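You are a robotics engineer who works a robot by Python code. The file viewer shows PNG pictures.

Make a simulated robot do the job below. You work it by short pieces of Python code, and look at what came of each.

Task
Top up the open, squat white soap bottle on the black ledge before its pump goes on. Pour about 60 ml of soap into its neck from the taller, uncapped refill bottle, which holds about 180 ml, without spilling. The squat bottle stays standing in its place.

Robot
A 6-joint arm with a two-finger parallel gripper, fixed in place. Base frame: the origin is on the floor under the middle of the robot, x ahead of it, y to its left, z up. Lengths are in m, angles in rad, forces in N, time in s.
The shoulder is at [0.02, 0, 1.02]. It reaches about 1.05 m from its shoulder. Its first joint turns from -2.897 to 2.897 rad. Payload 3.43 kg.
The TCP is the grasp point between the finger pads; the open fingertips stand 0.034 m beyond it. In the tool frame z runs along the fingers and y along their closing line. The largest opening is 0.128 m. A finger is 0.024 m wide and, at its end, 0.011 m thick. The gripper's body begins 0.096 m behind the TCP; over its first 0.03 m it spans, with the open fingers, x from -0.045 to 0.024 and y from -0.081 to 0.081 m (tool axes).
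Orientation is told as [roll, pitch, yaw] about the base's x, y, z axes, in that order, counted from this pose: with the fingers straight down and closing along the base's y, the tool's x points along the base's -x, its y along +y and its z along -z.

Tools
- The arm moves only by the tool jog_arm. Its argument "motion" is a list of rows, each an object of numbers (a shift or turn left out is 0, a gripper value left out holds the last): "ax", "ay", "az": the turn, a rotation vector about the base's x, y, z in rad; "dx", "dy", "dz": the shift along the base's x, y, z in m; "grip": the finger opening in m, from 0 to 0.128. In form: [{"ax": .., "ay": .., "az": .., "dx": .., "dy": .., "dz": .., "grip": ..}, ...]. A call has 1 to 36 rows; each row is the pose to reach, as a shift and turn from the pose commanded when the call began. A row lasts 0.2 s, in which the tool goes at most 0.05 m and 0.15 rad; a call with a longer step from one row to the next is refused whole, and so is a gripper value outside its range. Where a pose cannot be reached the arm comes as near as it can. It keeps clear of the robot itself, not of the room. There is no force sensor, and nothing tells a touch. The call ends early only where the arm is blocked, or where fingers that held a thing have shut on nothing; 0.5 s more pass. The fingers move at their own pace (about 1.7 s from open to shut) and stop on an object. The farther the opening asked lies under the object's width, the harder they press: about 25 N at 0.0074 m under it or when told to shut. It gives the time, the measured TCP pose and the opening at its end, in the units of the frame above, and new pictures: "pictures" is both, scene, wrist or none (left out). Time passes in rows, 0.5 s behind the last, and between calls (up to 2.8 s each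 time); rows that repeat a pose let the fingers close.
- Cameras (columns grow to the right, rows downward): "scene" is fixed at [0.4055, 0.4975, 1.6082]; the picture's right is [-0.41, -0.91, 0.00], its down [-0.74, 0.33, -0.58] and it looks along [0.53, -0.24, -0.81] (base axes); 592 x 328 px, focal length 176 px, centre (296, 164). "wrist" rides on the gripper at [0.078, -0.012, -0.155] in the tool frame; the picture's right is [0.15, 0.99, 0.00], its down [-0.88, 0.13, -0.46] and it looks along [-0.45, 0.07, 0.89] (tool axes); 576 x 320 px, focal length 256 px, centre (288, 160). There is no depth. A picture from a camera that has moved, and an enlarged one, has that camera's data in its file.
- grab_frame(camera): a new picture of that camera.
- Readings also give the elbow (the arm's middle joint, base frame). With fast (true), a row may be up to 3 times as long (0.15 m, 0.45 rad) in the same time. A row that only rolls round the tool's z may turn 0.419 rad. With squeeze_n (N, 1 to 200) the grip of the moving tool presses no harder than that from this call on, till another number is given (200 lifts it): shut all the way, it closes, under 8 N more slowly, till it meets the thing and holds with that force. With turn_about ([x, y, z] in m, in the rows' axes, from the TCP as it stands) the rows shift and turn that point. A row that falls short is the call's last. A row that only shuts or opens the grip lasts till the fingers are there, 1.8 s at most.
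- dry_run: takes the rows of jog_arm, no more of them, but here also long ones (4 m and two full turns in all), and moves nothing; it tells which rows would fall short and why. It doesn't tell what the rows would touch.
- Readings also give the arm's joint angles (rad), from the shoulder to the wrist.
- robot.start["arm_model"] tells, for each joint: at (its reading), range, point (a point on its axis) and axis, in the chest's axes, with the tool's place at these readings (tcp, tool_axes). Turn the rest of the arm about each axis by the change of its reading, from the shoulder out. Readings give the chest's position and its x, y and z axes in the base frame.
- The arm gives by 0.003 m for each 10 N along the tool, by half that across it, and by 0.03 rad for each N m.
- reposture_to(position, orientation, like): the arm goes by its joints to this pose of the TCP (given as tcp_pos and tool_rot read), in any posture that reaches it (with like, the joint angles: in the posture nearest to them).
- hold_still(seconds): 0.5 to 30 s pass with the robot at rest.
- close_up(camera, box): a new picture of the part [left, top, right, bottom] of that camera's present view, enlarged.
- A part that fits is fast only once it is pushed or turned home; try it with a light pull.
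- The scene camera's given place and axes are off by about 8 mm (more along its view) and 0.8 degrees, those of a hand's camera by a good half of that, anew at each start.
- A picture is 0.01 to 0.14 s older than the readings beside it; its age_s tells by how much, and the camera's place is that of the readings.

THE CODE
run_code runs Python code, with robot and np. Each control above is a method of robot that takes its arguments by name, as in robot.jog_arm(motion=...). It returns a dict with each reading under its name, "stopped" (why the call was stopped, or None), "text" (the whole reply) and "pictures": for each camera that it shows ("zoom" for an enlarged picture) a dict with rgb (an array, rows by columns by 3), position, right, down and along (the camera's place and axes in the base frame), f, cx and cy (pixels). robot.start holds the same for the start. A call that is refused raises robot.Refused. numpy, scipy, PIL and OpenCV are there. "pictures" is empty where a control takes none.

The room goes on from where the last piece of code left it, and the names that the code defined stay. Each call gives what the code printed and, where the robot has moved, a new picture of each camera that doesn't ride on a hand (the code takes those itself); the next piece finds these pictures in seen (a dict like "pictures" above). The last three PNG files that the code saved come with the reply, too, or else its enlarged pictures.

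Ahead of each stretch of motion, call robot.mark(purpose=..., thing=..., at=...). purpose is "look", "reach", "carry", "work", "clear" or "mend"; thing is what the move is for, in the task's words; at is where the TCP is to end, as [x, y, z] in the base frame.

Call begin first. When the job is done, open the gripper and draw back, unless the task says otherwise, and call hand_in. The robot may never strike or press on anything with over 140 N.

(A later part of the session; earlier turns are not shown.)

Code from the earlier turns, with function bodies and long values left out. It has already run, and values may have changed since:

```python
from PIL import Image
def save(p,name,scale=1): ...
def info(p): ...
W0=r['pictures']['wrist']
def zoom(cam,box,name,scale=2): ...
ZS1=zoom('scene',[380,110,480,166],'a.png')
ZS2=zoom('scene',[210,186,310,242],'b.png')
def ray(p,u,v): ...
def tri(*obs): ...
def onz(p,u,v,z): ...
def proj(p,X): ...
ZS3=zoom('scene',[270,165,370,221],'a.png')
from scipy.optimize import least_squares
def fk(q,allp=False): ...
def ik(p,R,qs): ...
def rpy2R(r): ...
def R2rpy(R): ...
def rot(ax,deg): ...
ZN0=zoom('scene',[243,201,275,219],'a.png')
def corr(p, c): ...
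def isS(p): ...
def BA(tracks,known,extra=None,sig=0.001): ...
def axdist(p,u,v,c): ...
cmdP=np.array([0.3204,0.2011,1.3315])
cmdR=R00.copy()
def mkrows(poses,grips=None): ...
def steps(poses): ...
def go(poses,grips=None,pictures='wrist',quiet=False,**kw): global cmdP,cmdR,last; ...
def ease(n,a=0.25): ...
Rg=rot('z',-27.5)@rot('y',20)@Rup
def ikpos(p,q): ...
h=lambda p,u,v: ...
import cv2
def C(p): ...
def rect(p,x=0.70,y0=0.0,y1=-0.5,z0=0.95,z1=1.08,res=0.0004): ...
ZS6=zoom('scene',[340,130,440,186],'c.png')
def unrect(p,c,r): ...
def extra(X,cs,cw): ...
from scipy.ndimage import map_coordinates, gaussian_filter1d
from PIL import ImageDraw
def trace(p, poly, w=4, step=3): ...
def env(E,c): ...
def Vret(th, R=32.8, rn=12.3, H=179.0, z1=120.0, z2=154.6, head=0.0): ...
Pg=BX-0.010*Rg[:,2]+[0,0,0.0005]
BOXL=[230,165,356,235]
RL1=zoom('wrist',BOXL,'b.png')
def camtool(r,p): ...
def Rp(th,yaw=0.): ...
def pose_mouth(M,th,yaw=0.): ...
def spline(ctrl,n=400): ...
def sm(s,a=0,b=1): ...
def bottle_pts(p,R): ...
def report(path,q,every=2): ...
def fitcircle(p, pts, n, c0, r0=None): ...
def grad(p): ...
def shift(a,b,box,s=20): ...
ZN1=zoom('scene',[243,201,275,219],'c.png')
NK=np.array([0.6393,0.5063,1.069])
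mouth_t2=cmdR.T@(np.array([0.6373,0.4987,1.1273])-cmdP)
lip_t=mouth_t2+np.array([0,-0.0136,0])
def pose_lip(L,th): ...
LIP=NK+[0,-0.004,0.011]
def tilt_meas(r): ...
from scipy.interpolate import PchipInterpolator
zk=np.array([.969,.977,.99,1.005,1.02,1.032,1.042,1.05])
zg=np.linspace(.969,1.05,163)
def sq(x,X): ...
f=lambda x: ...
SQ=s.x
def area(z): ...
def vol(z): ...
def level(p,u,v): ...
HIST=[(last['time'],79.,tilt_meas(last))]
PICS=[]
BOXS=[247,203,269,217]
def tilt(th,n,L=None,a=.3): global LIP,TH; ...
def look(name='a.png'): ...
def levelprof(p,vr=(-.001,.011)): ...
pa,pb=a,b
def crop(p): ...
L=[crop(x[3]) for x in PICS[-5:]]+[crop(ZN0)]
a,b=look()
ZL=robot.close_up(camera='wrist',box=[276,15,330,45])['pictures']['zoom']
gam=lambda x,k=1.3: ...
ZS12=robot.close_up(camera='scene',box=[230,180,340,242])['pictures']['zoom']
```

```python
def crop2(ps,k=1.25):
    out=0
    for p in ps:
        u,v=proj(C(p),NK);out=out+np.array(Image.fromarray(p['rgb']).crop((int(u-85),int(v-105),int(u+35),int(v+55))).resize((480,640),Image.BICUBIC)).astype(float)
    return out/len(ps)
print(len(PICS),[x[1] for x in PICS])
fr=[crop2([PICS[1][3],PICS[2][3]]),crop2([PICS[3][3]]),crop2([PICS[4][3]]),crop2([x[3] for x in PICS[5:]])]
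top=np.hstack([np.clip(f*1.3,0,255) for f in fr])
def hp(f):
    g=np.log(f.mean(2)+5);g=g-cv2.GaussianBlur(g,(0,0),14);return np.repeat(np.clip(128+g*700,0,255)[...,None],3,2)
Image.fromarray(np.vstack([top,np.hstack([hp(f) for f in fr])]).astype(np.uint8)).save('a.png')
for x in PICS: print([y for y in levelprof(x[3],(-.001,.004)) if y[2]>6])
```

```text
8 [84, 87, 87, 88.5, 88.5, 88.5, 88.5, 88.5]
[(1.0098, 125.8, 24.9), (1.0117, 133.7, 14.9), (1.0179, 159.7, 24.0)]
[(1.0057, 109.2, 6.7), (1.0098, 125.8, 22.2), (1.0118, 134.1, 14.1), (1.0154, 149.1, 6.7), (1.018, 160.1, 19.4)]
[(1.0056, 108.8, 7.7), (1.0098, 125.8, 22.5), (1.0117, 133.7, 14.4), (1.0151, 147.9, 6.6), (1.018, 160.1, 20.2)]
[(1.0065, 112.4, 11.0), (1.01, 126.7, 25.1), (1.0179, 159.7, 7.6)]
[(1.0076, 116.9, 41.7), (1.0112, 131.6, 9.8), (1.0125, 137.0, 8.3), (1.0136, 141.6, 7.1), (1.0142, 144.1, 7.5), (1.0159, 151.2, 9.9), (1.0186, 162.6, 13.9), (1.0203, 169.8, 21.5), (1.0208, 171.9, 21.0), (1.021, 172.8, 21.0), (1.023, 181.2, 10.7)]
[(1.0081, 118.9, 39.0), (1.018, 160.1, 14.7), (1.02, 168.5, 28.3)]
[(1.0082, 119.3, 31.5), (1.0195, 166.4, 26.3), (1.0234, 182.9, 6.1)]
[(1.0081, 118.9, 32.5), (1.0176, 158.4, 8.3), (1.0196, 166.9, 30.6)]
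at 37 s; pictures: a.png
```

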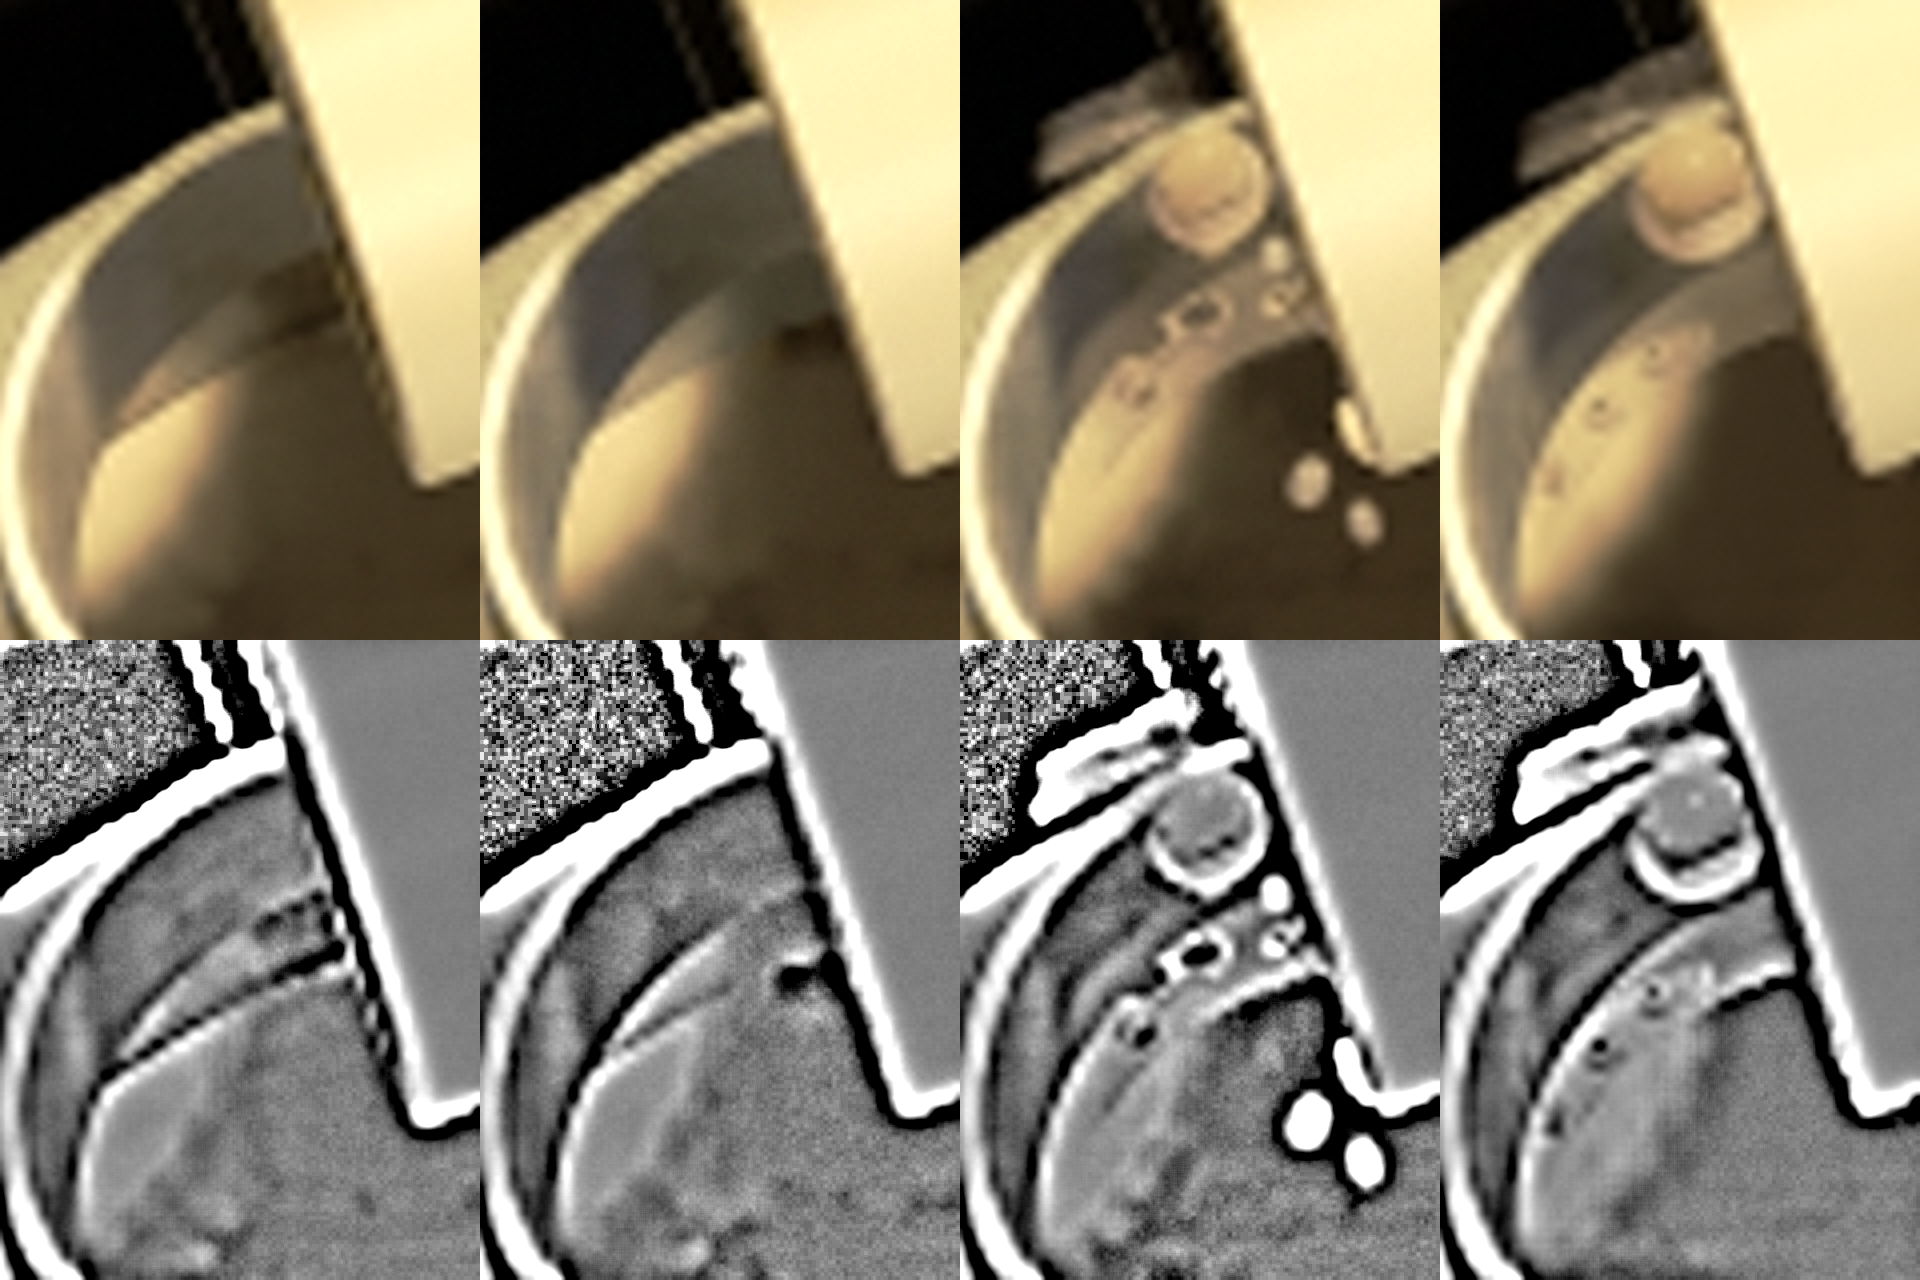

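```python
Wn=robot.grab_frame(camera='wrist')['pictures']['wrist']
o,d=ray(C(Wn),1121/2,205/2);o1=o+d*(0.703-o[0])/d[0];d1=d*[-1,1,1]
o,d=ray(C(W0),472/2,385/2);o2=o+d*(0.969-o[2])/d[2];d2=d*[1,1,-1]
t=np.linalg.lstsq(np.c_[d1,-d2],o2-o1,rcond=None)[0];print(o1+t[0]*d1,o2+t[1]*d2);LAMP=(o1+t[0]*d1+o2+t[1]*d2)/2
def edgepos(p,rows=(5,15,25,35),rng=(-62,10)):
    u,v=proj(C(p),NK);g=p['rgb'].astype(float).mean(2);out=[]
    for r_ in rows:
        xs=np.arange(rng[0],rng[1],.1);pr=np.mean([map_coordinates(g,[np.full_like(xs,v+r_+k-.5),u+xs-.6*k-.5],order=1) for k in (-2,-1,0,1,2)],0)
        e=gaussian_filter1d(pr,25,order=1);out.append(round(float(xs[e.argmin()]),1))
    return out
for p in [ZN0,ZN1]+[x[3] for x in PICS]: print(edgepos(p))
def shadow(z,rr=.016,zr=1.069):
    ph=np.linspace(0,2*np.pi,361);Rm=np.c_[NK[0]+rr*np.cos(ph),NK[1]+rr*np.sin(ph),np.full(361,zr)]
    return LAMP+(Rm-LAMP)*(z-LAMP[2])/(zr-LAMP[2])
im=Image.fromarray(ZN0['rgb']).resize((1184,656),Image.LANCZOS);d=ImageDraw.Draw(im)
for z,c in ((1.0098,(0,255,255)),(1.0135,(0,255,0)),(1.024,(255,0,255))): d.line([tuple(x) for x in proj(C(ZN0),shadow(z))*2],fill=c)
im.save('a.png')
```

```text
[0.7062 0.4534 1.3027] [0.7758 0.076  1.2003]
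[-32.8, -38.6, -42.7, -51.3]
[-32.8, -38.6, -42.8, -51.4]
[-32.9, -38.4, -43.3, -52.4]
[-33.4, -38.7, -43.3, -52.2]
[-33.3, -38.9, -42.9, -52.4]
[-32.6, -38.4, -42.6, -52.1]
[-31.0, 6.1, -40.3, -48.0]
[-31.0, -33.4, -40.1, -50.0]
[-26.5, -32.8, -37.0, -44.7]
[-25.4, -32.0, -36.3, -47.2]
at 37 s; pictures: a.png
```

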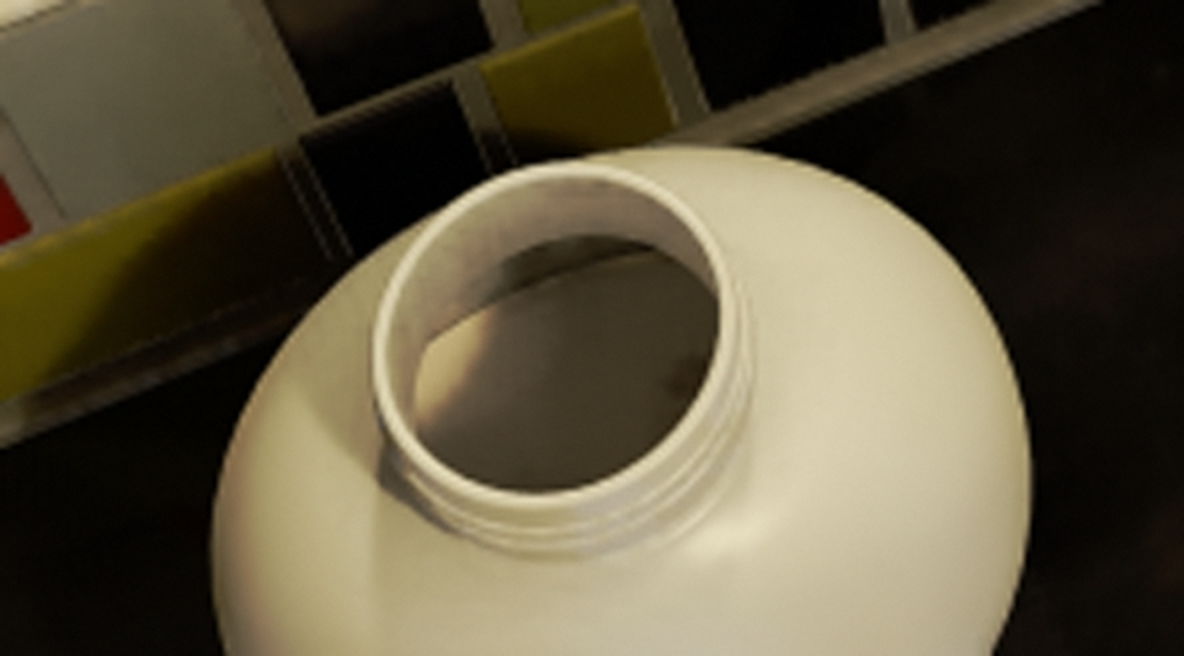

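```python
E0=np.array([-33.0,-38.6,-43.0,-52.0])
def gauge(p):
    e=np.array(edgepos(p));return e,np.round((e-E0)/1.75*4.18,1)
L1=LIP+[-0.0015,0,-0.005]
n=14;path=[pose_lip(LIP+(L1-LIP)*sm((i+1)/n,0,.45),88.5+1.2*s) for i,s in enumerate(ease(n,.3))]
t0=last['time'];r=go(path,pictures=None,quiet=True);LIP=L1;TH=89.7;HIST.append((r['time'],TH,tilt_meas(r)));print(HIST[-1])
a,b=look();print(gauge(b))
```

```text
(40.3, 89.7, 89.48023568836037)
(array([  3.4,  -2.8, -33.1, -44. ]), array([86.9, 85.5, 23.6, 19.1]))
at 40 s; pictures: scene, a.png
```

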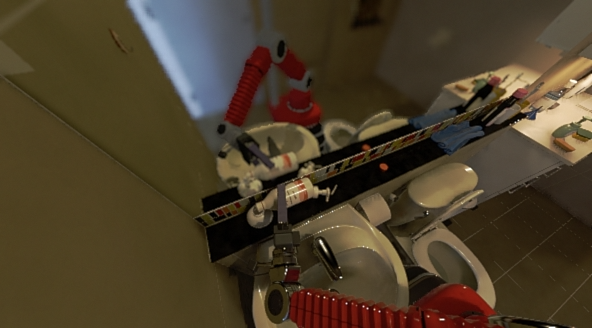

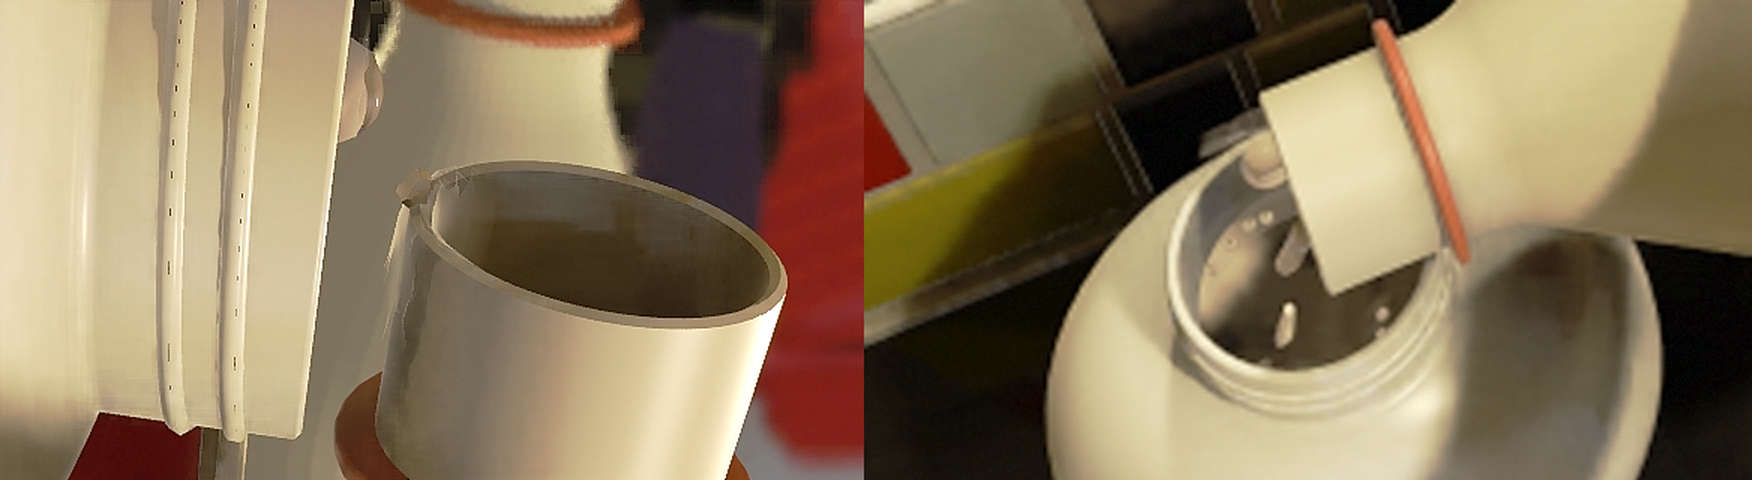

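```python
a,b=look('b.png');print(gauge(b))
tilt(90.6,16)
a,b=look();print(gauge(b))
```

```text
(array([-21.9, -24.3, -32.6, -43.4]), array([26.5, 34.2, 24.8, 20.5]))
40.3 (46.9, 90.6, 90.27319321304626) 0.0671
(array([-18.8, -24.1,   5.7,   3.4]), array([ 33.9,  34.6, 116.3, 132.3]))
at 47 s; pictures: scene, b.png, a.png
```

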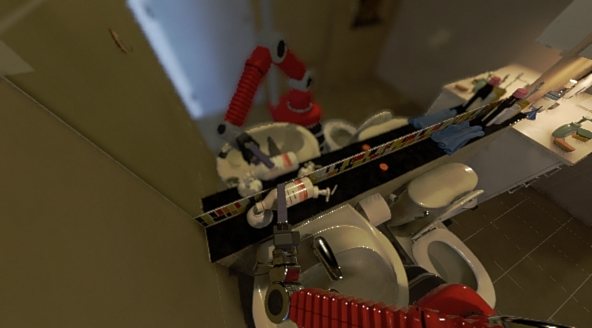

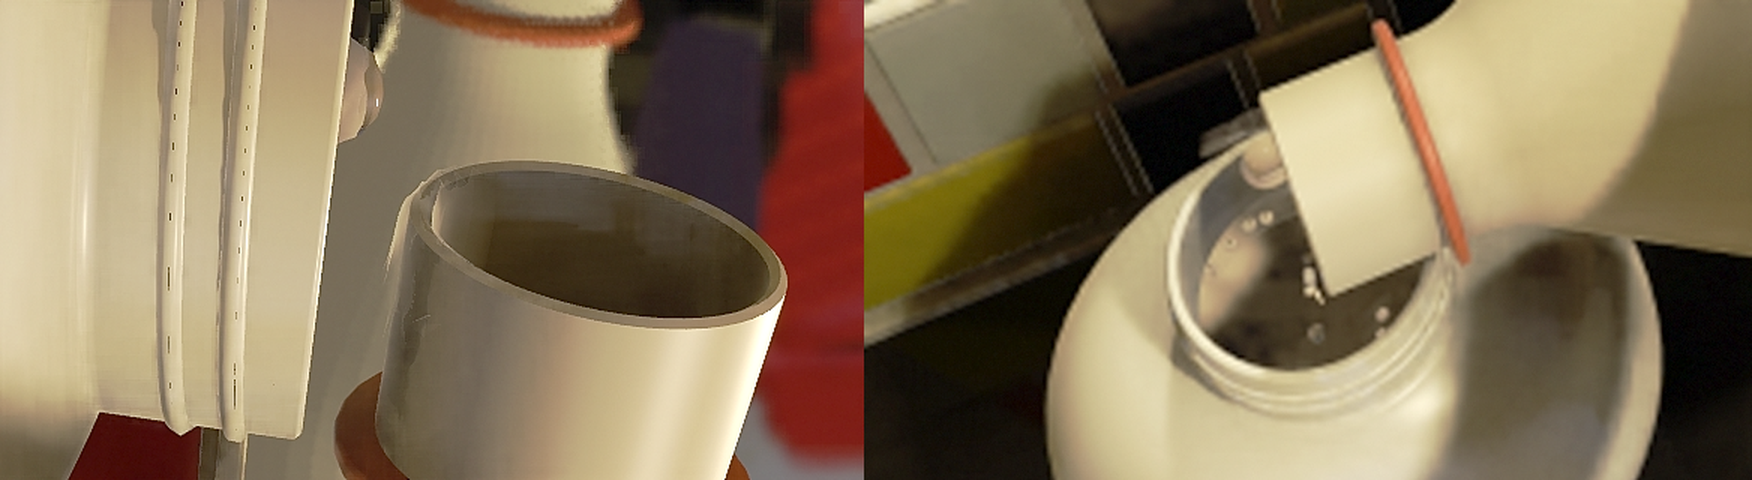

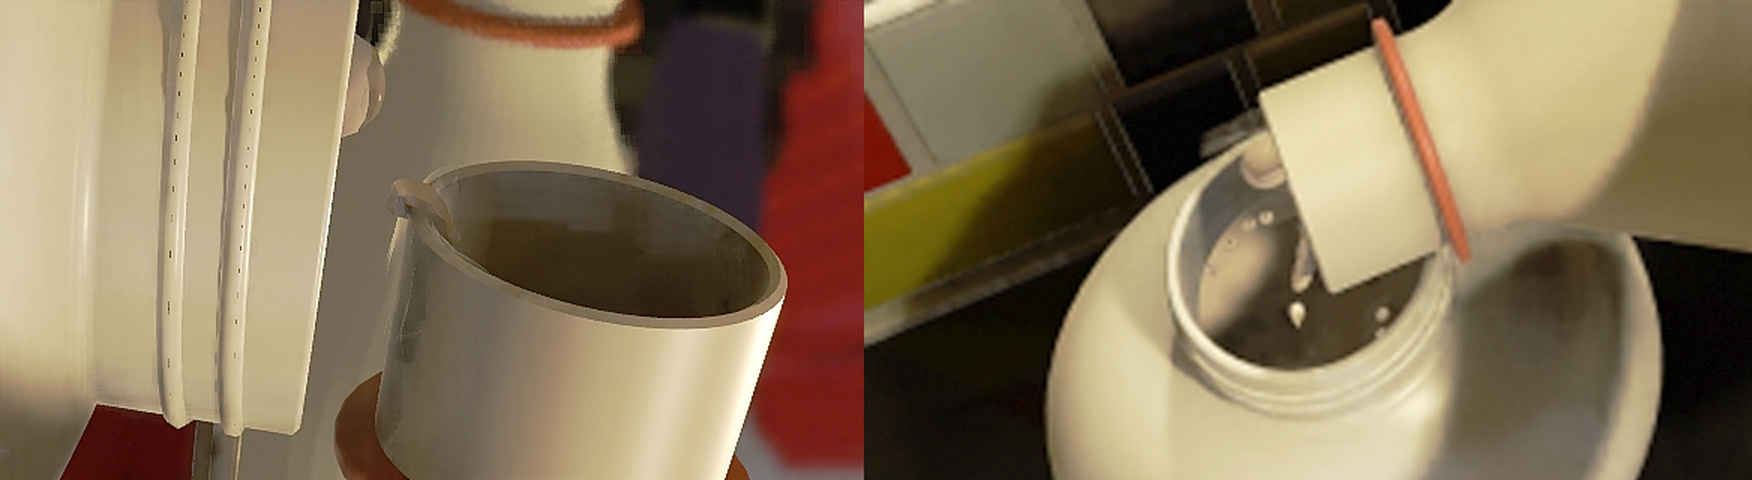

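```python
def gauge2(p):
    u,v=proj(C(p),NK);g=p['rgb'].astype(float).mean(2);xs=np.arange(-58,12,.25)
    pr=np.array([map_coordinates(g,[np.full_like(xs,v+r_-.5),u+xs-.55*(r_-18)-.5],order=1) for r_ in range(8,29)])
    pr=gaussian_filter1d(np.median(pr,0),3);k=pr[xs<-25].argmax();hi=pr[k];lo=pr[k:].min()
    i=k+np.argmax(pr[k:]<(hi+lo)/2);return float(xs[i]),round(hi),round(lo)
G0=gauge2(ZN0)[0]
ml=lambda p:(round((gauge2(p)[0]-G0)/1.75*4.18,1),gauge2(p))
a,b=look('b.png')
print([ml(x[3]) for x in PICS])
tilt(91.6,16)
a,b=look();print(gauge(b),ml(b))
```

```text
[(-1.2, (-38.75, 155, 39)), (-2.4, (-39.25, 154, 40)), (-1.8, (-39.0, 155, 39)), (0.0, (-38.25, 155, 38)), (5.4, (-36.0, 146, 35)), (7.2, (-35.25, 141, 34)), (11.3, (-33.5, 142, 33)), (11.9, (-33.25, 144, 33)), (15.5, (-31.75, 134, 29)), (22.1, (-29.0, 131, 22)), (28.7, (-26.25, 134, 28)), (37.0, (-22.75, 135, 26))]
46.9 (53.6, 91.6, 91.23261067336969) 0.0671
(array([-10.9, -16. , -19.7, -32.8]), array([52.8, 54. , 55.7, 45.9])) (49.0, (-17.75, 136, 24))
at 54 s; pictures: scene, b.png, a.png
```

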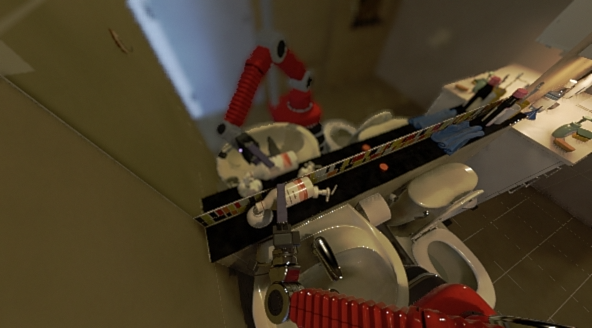

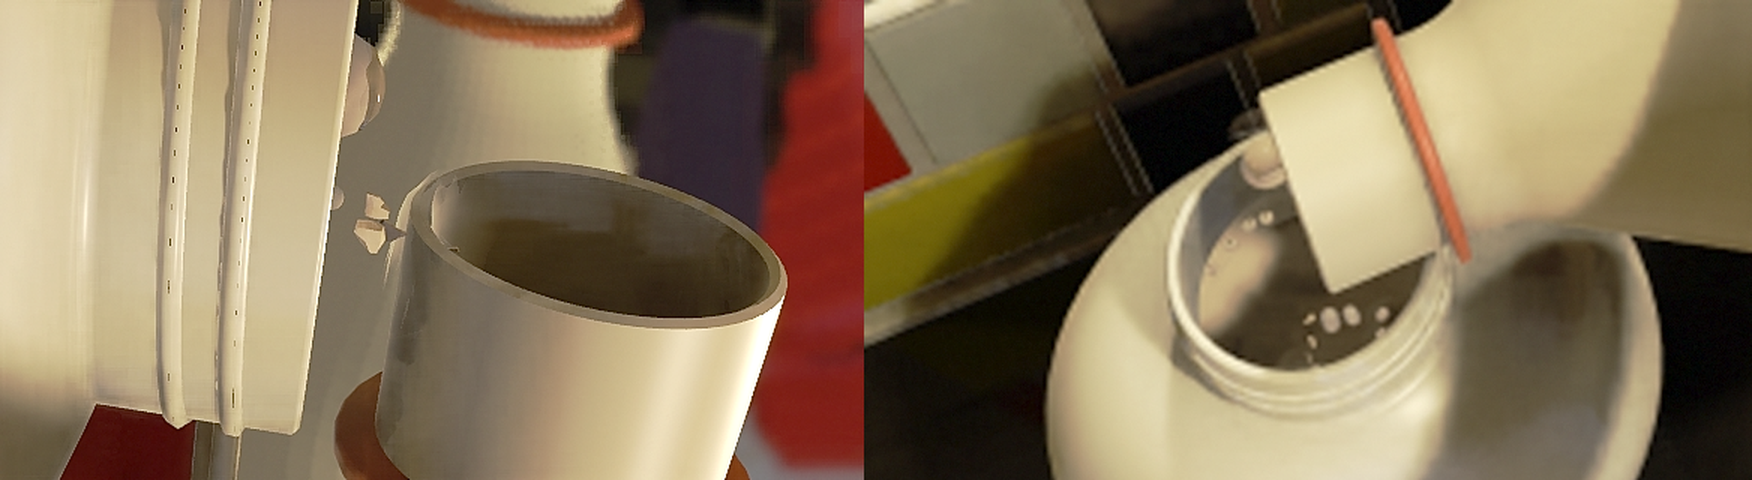

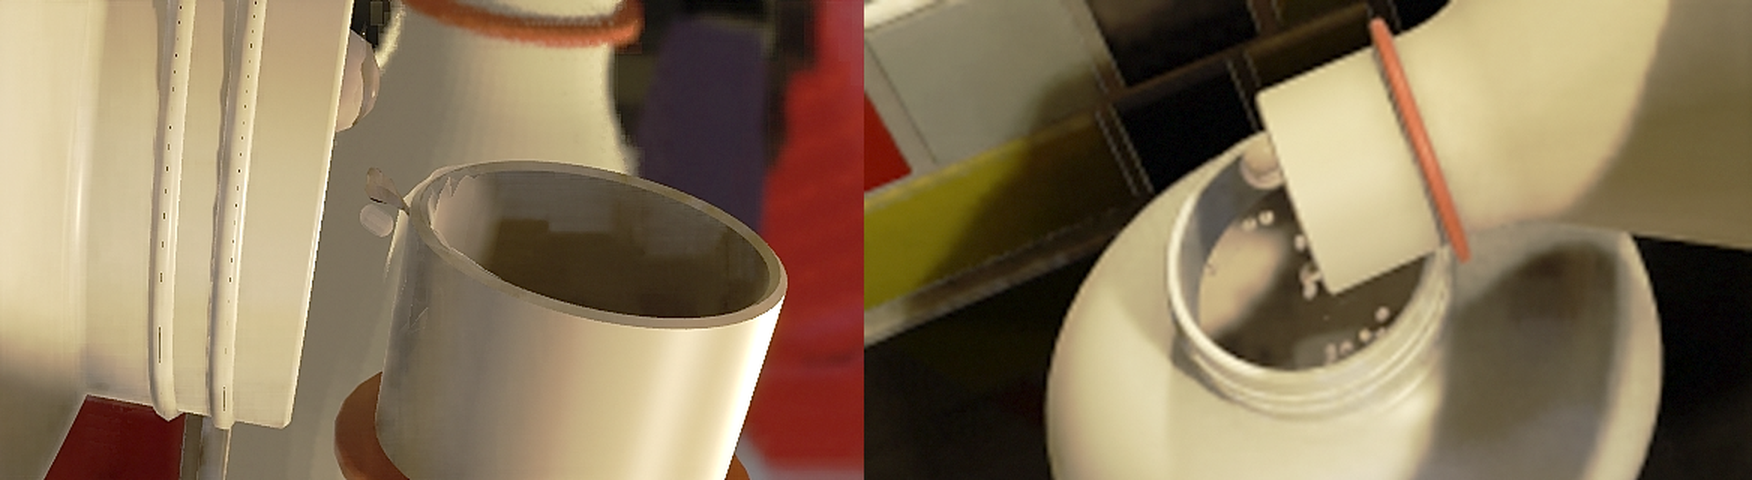

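```python
a,b=look('b.png');m_=ml(b)[0]+2;print(gauge(b),ml(b))
if m_<57.5:
    dt=float(np.clip((58.5-m_)/1.3,.5,4));r=robot.hold_still(seconds=dt);print('held',dt,r['time'],tilt_meas(r))
    a,b=look('b.png');print(gauge(b),ml(b))
tilt(80,9,LIP+[0.001,0.004,0.007],.35)
a,b=look();print(gauge(b),ml(b))
```

```text
(array([ -8.7, -14.4, -17.5, -30.7]), array([58. , 57.8, 60.9, 50.9])) (54.3, (-15.5, 137, 38))
held 1.6923076923076945 58.7 91.23261067336969
(array([ -7.1, -11.6, -17.2, -28.8]), array([61.9, 64.5, 61.6, 55.4])) (57.3, (-14.25, 136, 37))
53.6 (61.2, 80, 79.9891374189289) 0.0671
(array([ -6.7, -10.7, -17.2, -30.3]), array([62.8, 66.6, 61.6, 51.8])) (60.3, (-13.0, 138, 39))
at 61 s; pictures: scene, b.png, a.png
```

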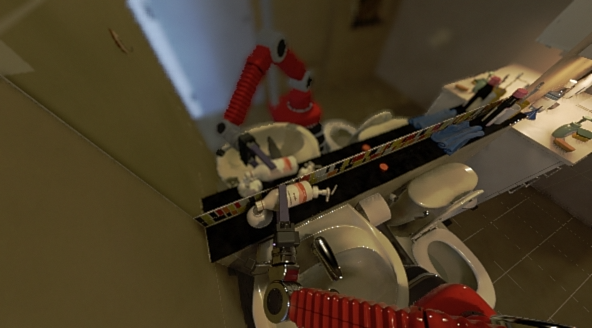

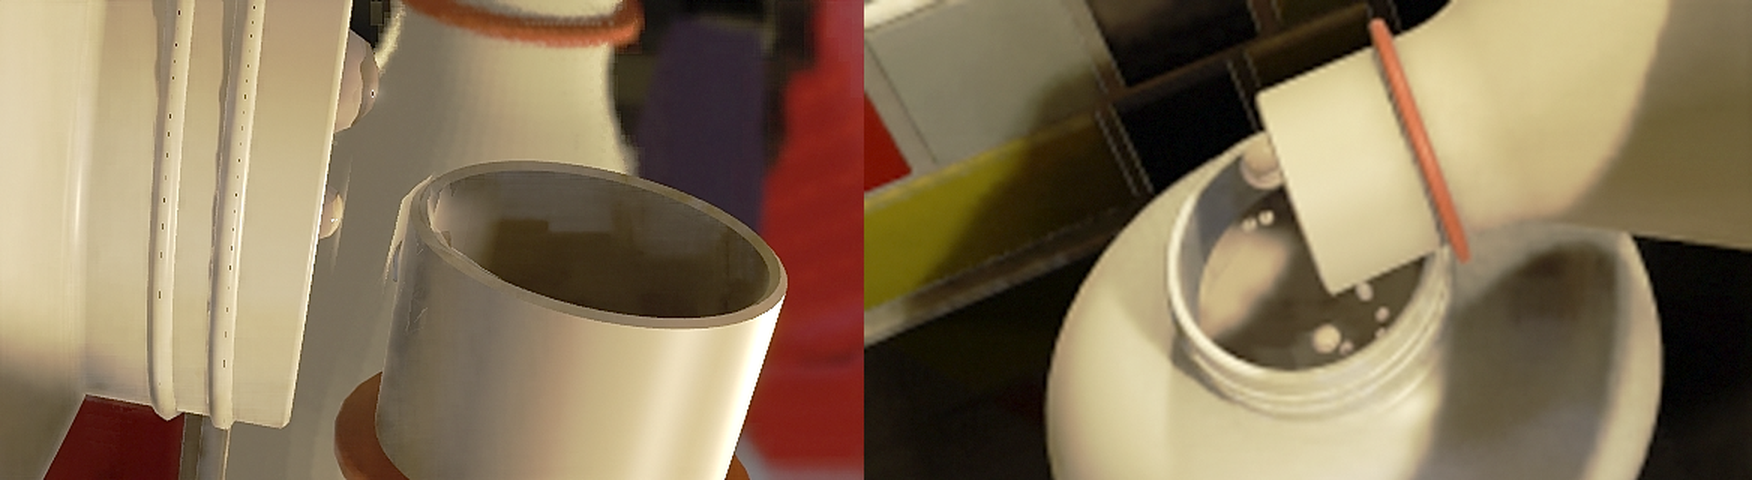

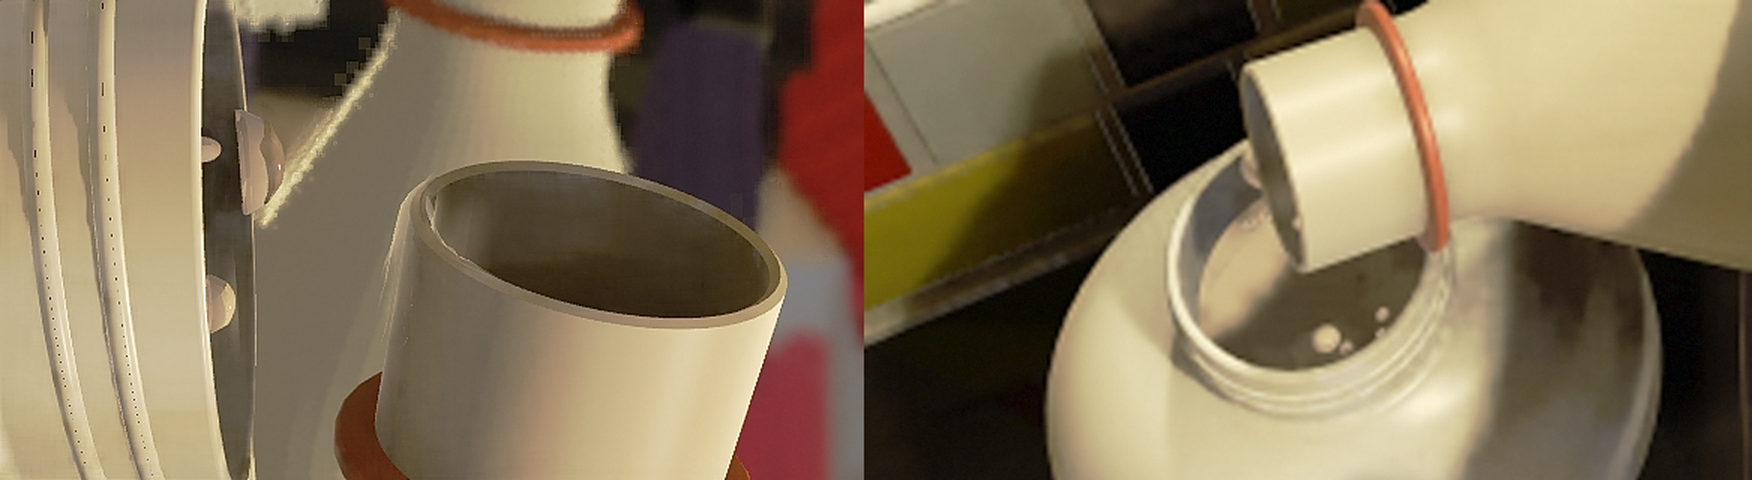

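```python
a,b=look();print(gauge(b),ml(b))
# perspective check of the shadow gauge
def bpts(p,e,rows=(5,15,25,35)):
    u,v=proj(C(p),NK);return [(u+x,v+r_) for x,r_ in zip(e,rows)]
def res(sl,z,p,e,rr=.016): return [np.linalg.norm(onz(C(p),u,v,z)[:2]-sl*(1.069-z)-NK[:2])-rr for u,v in bpts(p,e)]
sl=least_squares(lambda s:res(s,1.0098,ZN0,E0),[.63,.34]).x;print(sl)
for e in (gauge(b)[0],E0+gauge2(b)[0]-G0):
    z=least_squares(lambda z:res(sl,z[0],b,e),[1.02]).x[0];print(z,vol(z)-vol(1.0098))
Ps=Pg+[0,0,0.0003]
Pm,_=pose_mouth(NK+[0,-0.006,0.06],62)
sp=spline([cmdP,cmdP+[0,0.006,0.035],[.625,.39,1.155],[.612,.15,1.17],[.612,-.17,1.15],Ps+[-.003,0,.045],Ps])
back=[(sp(s),Rp(80*(1-sm((i+1)/36,0.0,.55)),-27.5*sm(s,.2,.9))) for i,s in enumerate(ease(36,.38))]
print(steps(back));report(back,np.array(last['joint angles']))
def clear_sq(p,R):
    B=bottle_pts(p,R);rr=np.linalg.norm(B[:,:2]-NK[:2],axis=1)
    pr=np.array([(x,1.07) for x in np.linspace(0,.019,10)]+[(PchipInterpolator(zk,SQ[5:])(z),z) for z in zg])
    return np.hypot(rr[:,None]-pr[:,0],B[:,2:3]-pr[:,1]).min()
print([round(float(clear_sq(*x)),3) for x in back[:12]]);print([np.round(p+R@lip_t-NK,3) for p,R in back[:8]])
print(robot.dry_run(motion=mkrows(back))['text'])
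```

```text
(array([ -6.6, -10.6, -17. , -29.2]), array([63.1, 66.9, 62.1, 54.5])) (60.9, (-12.75, 138, 39))
[0.6296 0.3604]
1.0239267609668323 59.260233707584376
1.0236471839989678 58.088382555884095
(np.float64(0.03042983288144784), 0.10551491233319582)
0 [0.6313 0.4317 1.0828] tilt 79 low [0.641  0.3325 1.0304] xmax 0.675 tip 0.667 body 0.997 [ 1.45 -1.3   0.8 ]
2 [0.6312 0.4325 1.0917] tilt 75 low [0.6409 0.3376 1.032 ] xmax 0.675 tip 0.667 body 1.007 [ 1.48 -1.28  0.84]
4 [0.6303 0.4277 1.1121] tilt 67 low [0.64   0.3417 1.04  ] xmax 0.674 tip 0.666 body 1.030 [ 1.52 -1.23  0.91]
6 [0.6277 0.4029 1.1341] tilt 57 low [0.6374 0.3311 1.0479] xmax 0.671 tip 0.664 body 1.058 [ 1.56 -1.16  1.03]
8 [0.6243 0.3605 1.1483] tilt 45 low [0.634  0.3075 1.0495] xmax 0.668 tip 0.660 body 1.081 [ 1.56 -1.05  1.21]
10 [0.6209 0.3074 1.157 ] tilt 33 low [0.6306 0.2763 1.0493] xmax 0.665 tip 0.657 body 1.102 [ 1.54 -0.91  1.4 ]
12 [0.6179 0.2485 1.1619] tilt 22 low [0.6275 0.2393 1.0501] xmax 0.662 tip 0.655 body 1.122 [ 1.5  -0.77  1.6 ]
14 [0.6156 0.1878 1.164 ] tilt 12 low [0.6261 0.1976 1.0524] xmax 0.659 tip 0.655 body 1.137 [ 1.45 -0.66  1.78]
16 [0.6139 0.1269 1.1641] tilt 4 low [0.6273 0.1502 1.0547] xmax 0.658 tip 0.656 body 1.148 [ 1.39 -0.58  1.94]
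18 [0.613  0.0661 1.1625] tilt 0 low [0.6299 0.0955 1.0552] xmax 0.656 tip 0.659 body 1.153 [ 1.33 -0.53  2.04]
20 [0.6127 0.0053 1.1596] tilt 0 low [ 0.6113 -0.0308  1.0525] xmax 0.656 tip 0.661 body 1.150 [ 1.29 -0.51  2.08]
22 [ 0.6133 -0.0554  1.1551] tilt 0 low [ 0.6092 -0.0912  1.048 ] xmax 0.656 tip 0.664 body 1.146 [ 1.22 -0.47  2.13]
24 [ 0.615  -0.1142  1.1489] tilt 0 low [ 0.6089 -0.1498  1.0418] xmax 0.657 tip 0.667 body 1.139 [ 1.11 -0.43  2.21]
26 [ 0.6183 -0.1673  1.1405] tilt 0 low [ 0.6111 -0.2027  1.0334] xmax 0.661 tip 0.671 body 1.131 [ 0.93 -0.38  2.36]
28 [ 0.623  -0.2099  1.127 ] tilt 0 low [ 0.6156 -0.2452  1.0199] xmax 0.665 tip 0.676 body 1.118 [ 0.68 -0.34  2.57]
30 [ 0.6278 -0.235   1.1057] tilt 0 low [ 0.6204 -0.2703  0.9986] xmax 0.670 tip 0.681 body 1.096 [ 0.47 -0.36  2.76]
32 [ 0.6302 -0.2417  1.086 ] tilt 0 low [ 0.6228 -0.2771  0.9788] xmax 0.672 tip 0.683 body 1.077 [ 0.39 -0.4   2.83]
34 [ 0.6309 -0.2424  1.077 ] tilt 0 low [ 0.6235 -0.2777  0.9699] xmax 0.673 tip 0.684 body 1.068 [ 0.37 -0.42  2.86]
35 [ 0.631  -0.2424  1.0762] tilt 0 low [ 0.6236 -0.2777  0.9691] xmax 0.673 tip 0.684 body 1.067 [ 0.37 -0.42  2.86]
[0.008, 0.013, 0.018, 0.025, 0.036, 0.051, 0.07, 0.091, 0.114, 0.139, 0.165, 0.191]
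[array([-0.   ,  0.002,  0.014]), array([-0.   ,  0.002,  0.019]), array([-0.   ,  0.002,  0.029]), array([-0.   ,  0.001,  0.042]), array([-0.001, -0.004,  0.059]), array([-0.002, -0.015,  0.078]), array([-0.004, -0.033,  0.094]), array([-0.005, -0.056,  0.109])]
every row is in reach
at 62 s; pictures: scene, a.png
```

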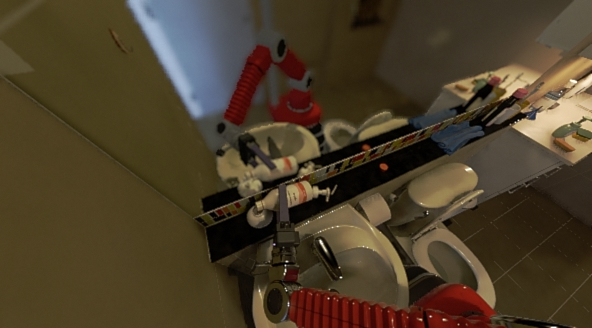

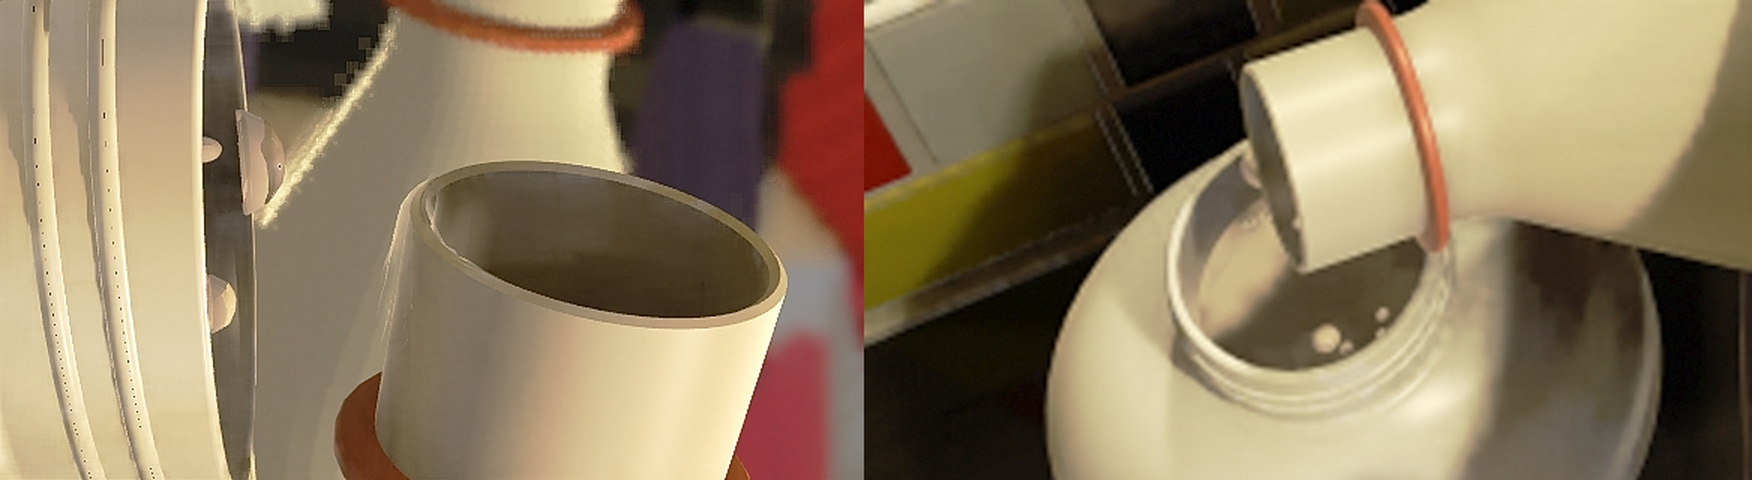

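```python
robot.mark(purpose='carry',thing='refill bottle',at=Ps.tolist())
r=go(back)
save(r['pictures']['wrist'],'wrist.png',2)
ZS13=zoom('scene',[380,110,480,166],'a.png')
print(shift(ZS1,ZS13,(160,235,260,300),10))
RL3=robot.close_up(camera='wrist',box=BOXL)['pictures']['zoom'];print(shift(RL1,RL3,(345,100,410,155)))
ZN2=zoom('scene',[235,200,285,232],'b.png')
```

```text
time: 69.0
tcp_pos: [0.6307, -0.2414, 1.0761]
tool_rot: [0.006, 1.22, 2.664]
finger_gap: 0.0671
joint angles: [0.318, 0.155, 0.0, 2.161, 0.393, -0.417, 2.834]
elbow: [0.1161, -0.0339, 1.4023]
joints allow a turn about the tool's z of: [0.175, -5.76]
chest position: [-0.0001, 0.0006, 1.0191]
chest axes: [[1.0, 0.0, -0.0003], [0.0, 1.0, 0.0], [0.0003, 0.0, 1.0]]
stopped None dP [-0.0003  0.001  -0.0001] dR [-0.001   0.0025 -0.0033]
(array([ 2.2655, -1.0295]), 0.9737913012504578)
(array([-0.3018, -1.4514]), 0.9541073441505432)
at 69 s; pictures: scene, wrist.png, a.png, b.png
```

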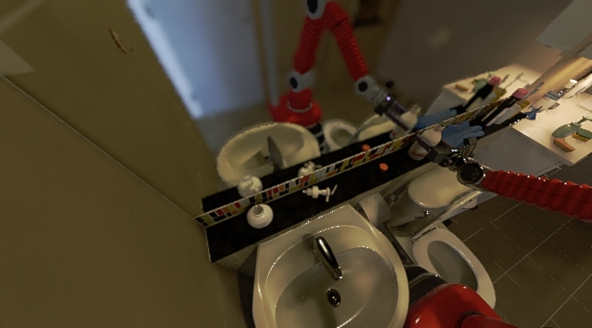

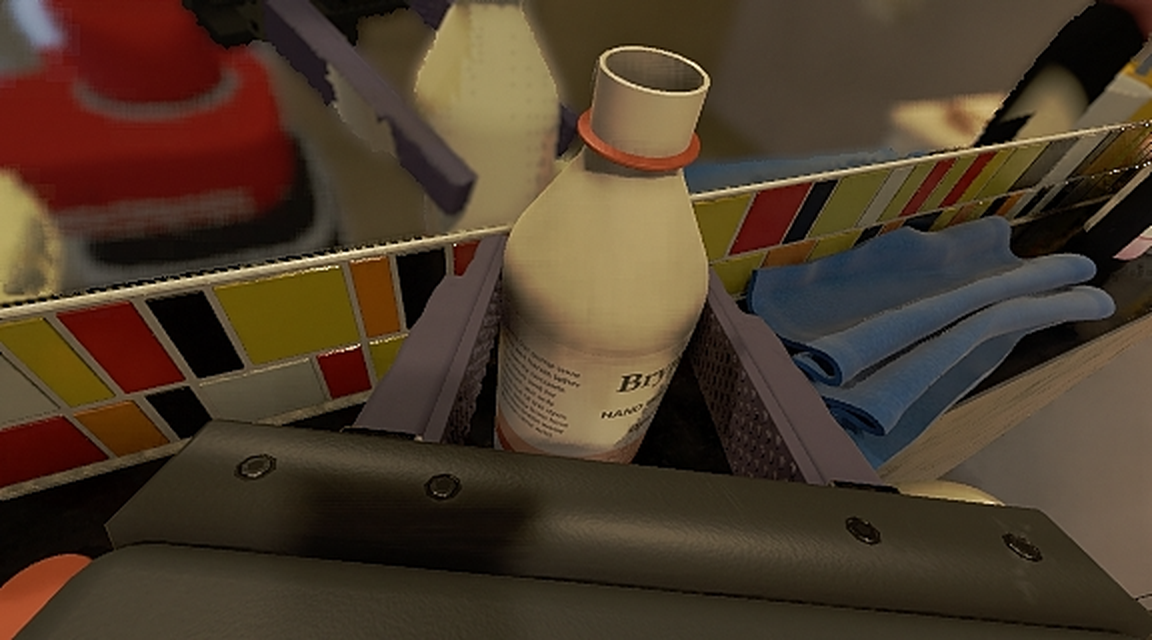

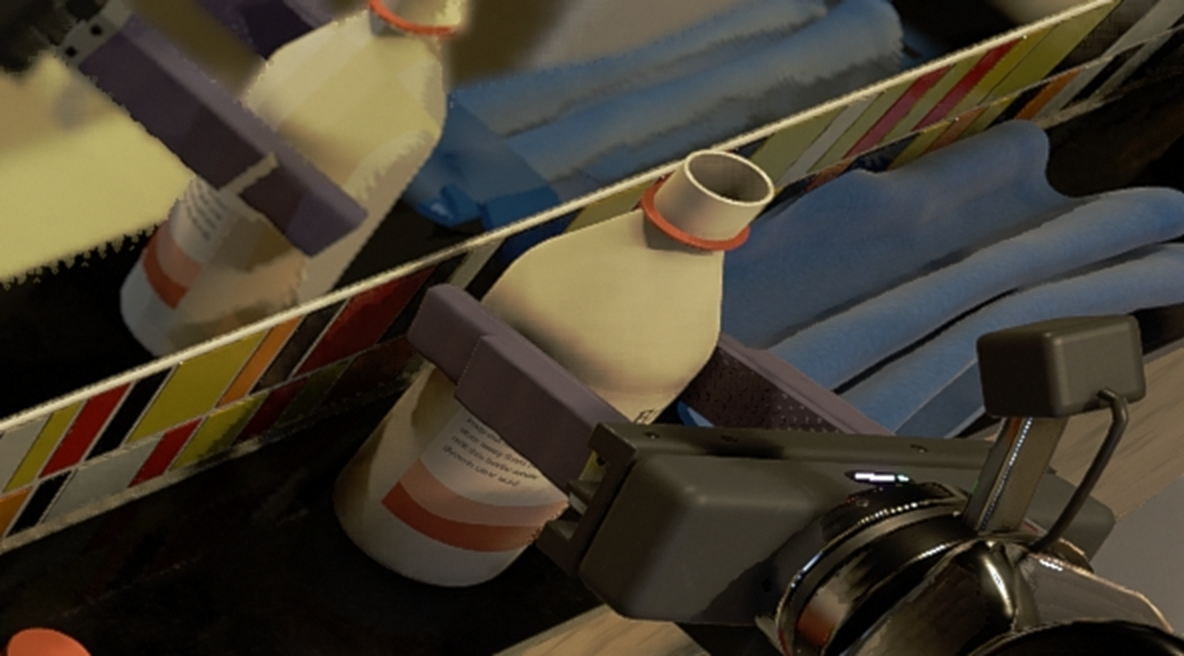

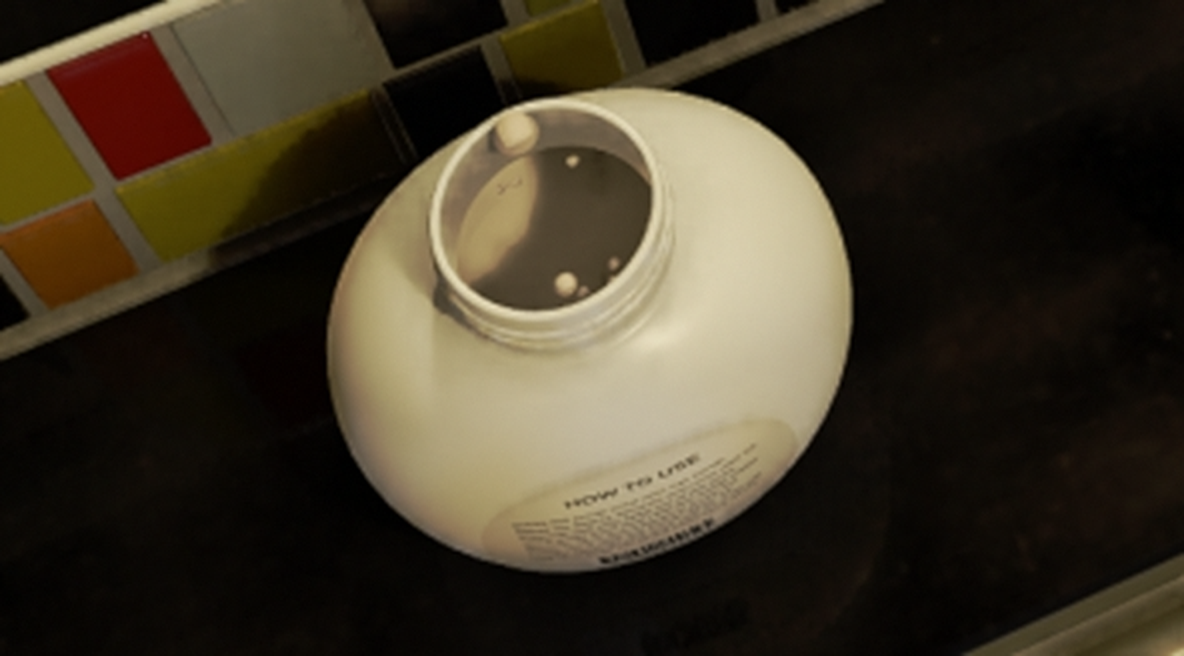

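```python
Pend=Ps-0.15*Rg[:,2]+[0,0,0.01]
path=[(cmdP.copy(),cmdR.copy())]+[(Ps+(Pend-Ps)*s,Rg) for s in ease(9,.4)]
g=[0.088]+[None]*9;g[4]=0.128
print(ik(Pend,Rg,np.array(last['joint angles'])));t=robot.dry_run(motion=mkrows(path,g))['text'];print(t);assert 'every row' in t
robot.mark(purpose='clear',thing='refill bottle',at=Pend.tolist())
r=go(path,g)
save(r['pictures']['wrist'],'wrist.png',2)
ZS14=robot.close_up(camera='scene',box=[380,110,480,166])['pictures']['zoom'];print('refill',shift(ZS1,ZS14,(160,235,260,300),10),shift(ZS1,ZS14,(320,70,390,130),10))
ZS15=robot.close_up(camera='scene',box=[210,186,310,242])['pictures']['zoom'];print('squat',shift(ZS2,ZS15,(215,100,380,250),10))
ZS16=robot.close_up(camera='scene',box=[270,165,370,221])['pictures']['zoom'];print('pump',shift(ZS3,ZS16,(190,110,400,220),10))
ZS17=robot.close_up(camera='scene',box=[340,130,440,186])['pictures']['zoom'];print('cap',shift(ZS6,ZS17,(225,190,290,250),10))
Image.fromarray(np.vstack([np.hstack([gam(ZS15['rgb'],1.1),gam(ZS16['rgb'],1.1)]),np.hstack([gam(ZS17['rgb'],1.1),gam(ZS14['rgb'],1.1)])])).resize((1776,984),Image.LANCZOS).save('a.png')
b=robot.close_up(camera='scene',box=BOXS)['pictures']['zoom'];print(gauge(b),ml(b))
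```

```text
(array([ 0.244 , -0.2748,  0.    ,  2.4395,  0.7672, -0.3221,  2.4828]), np.float64(5.844687918732516e-14))
every row is in reach
time: 72.2
tcp_pos: [0.5066, -0.1766, 1.1378]
tool_rot: [0.011, 1.218, 2.668]
finger_gap: 0.1281
joint angles: [0.237, -0.281, 0.0, 2.436, 0.815, -0.319, 2.435]
elbow: [-0.0483, 0.0146, 1.4127]
joints allow a turn about the tool's z of: [0.524, -5.411]
chest position: [-0.0003, 0.0006, 1.0191]
chest axes: [[1.0, 0.0, -0.0001], [0.0, 1.0, 0.0], [0.0001, 0.0, 1.0]]
stopped None dP [0.0007 0.0007 0.0003] dR [-0.0016  0.005  -0.004 ]
refill (array([ 1.1934, -0.0567]), 0.9914693832397461) (array([ 0.8642, -0.2889]), 0.9519256353378296)
squat (array([0.0044, 0.0007]), 0.9856149554252625)
pump (array([ 0.0213, -0.0193]), 0.9805948138237)
cap (array([ 0.0035, -0.0054]), 0.9988576769828796)
(array([ -8.1, -10.6, -17.1, -29.6]), array([59.5, 66.9, 61.9, 53.5])) (57.9, (-14.0, 143, 51))
at 72 s; pictures: scene, wrist.png, a.png
```

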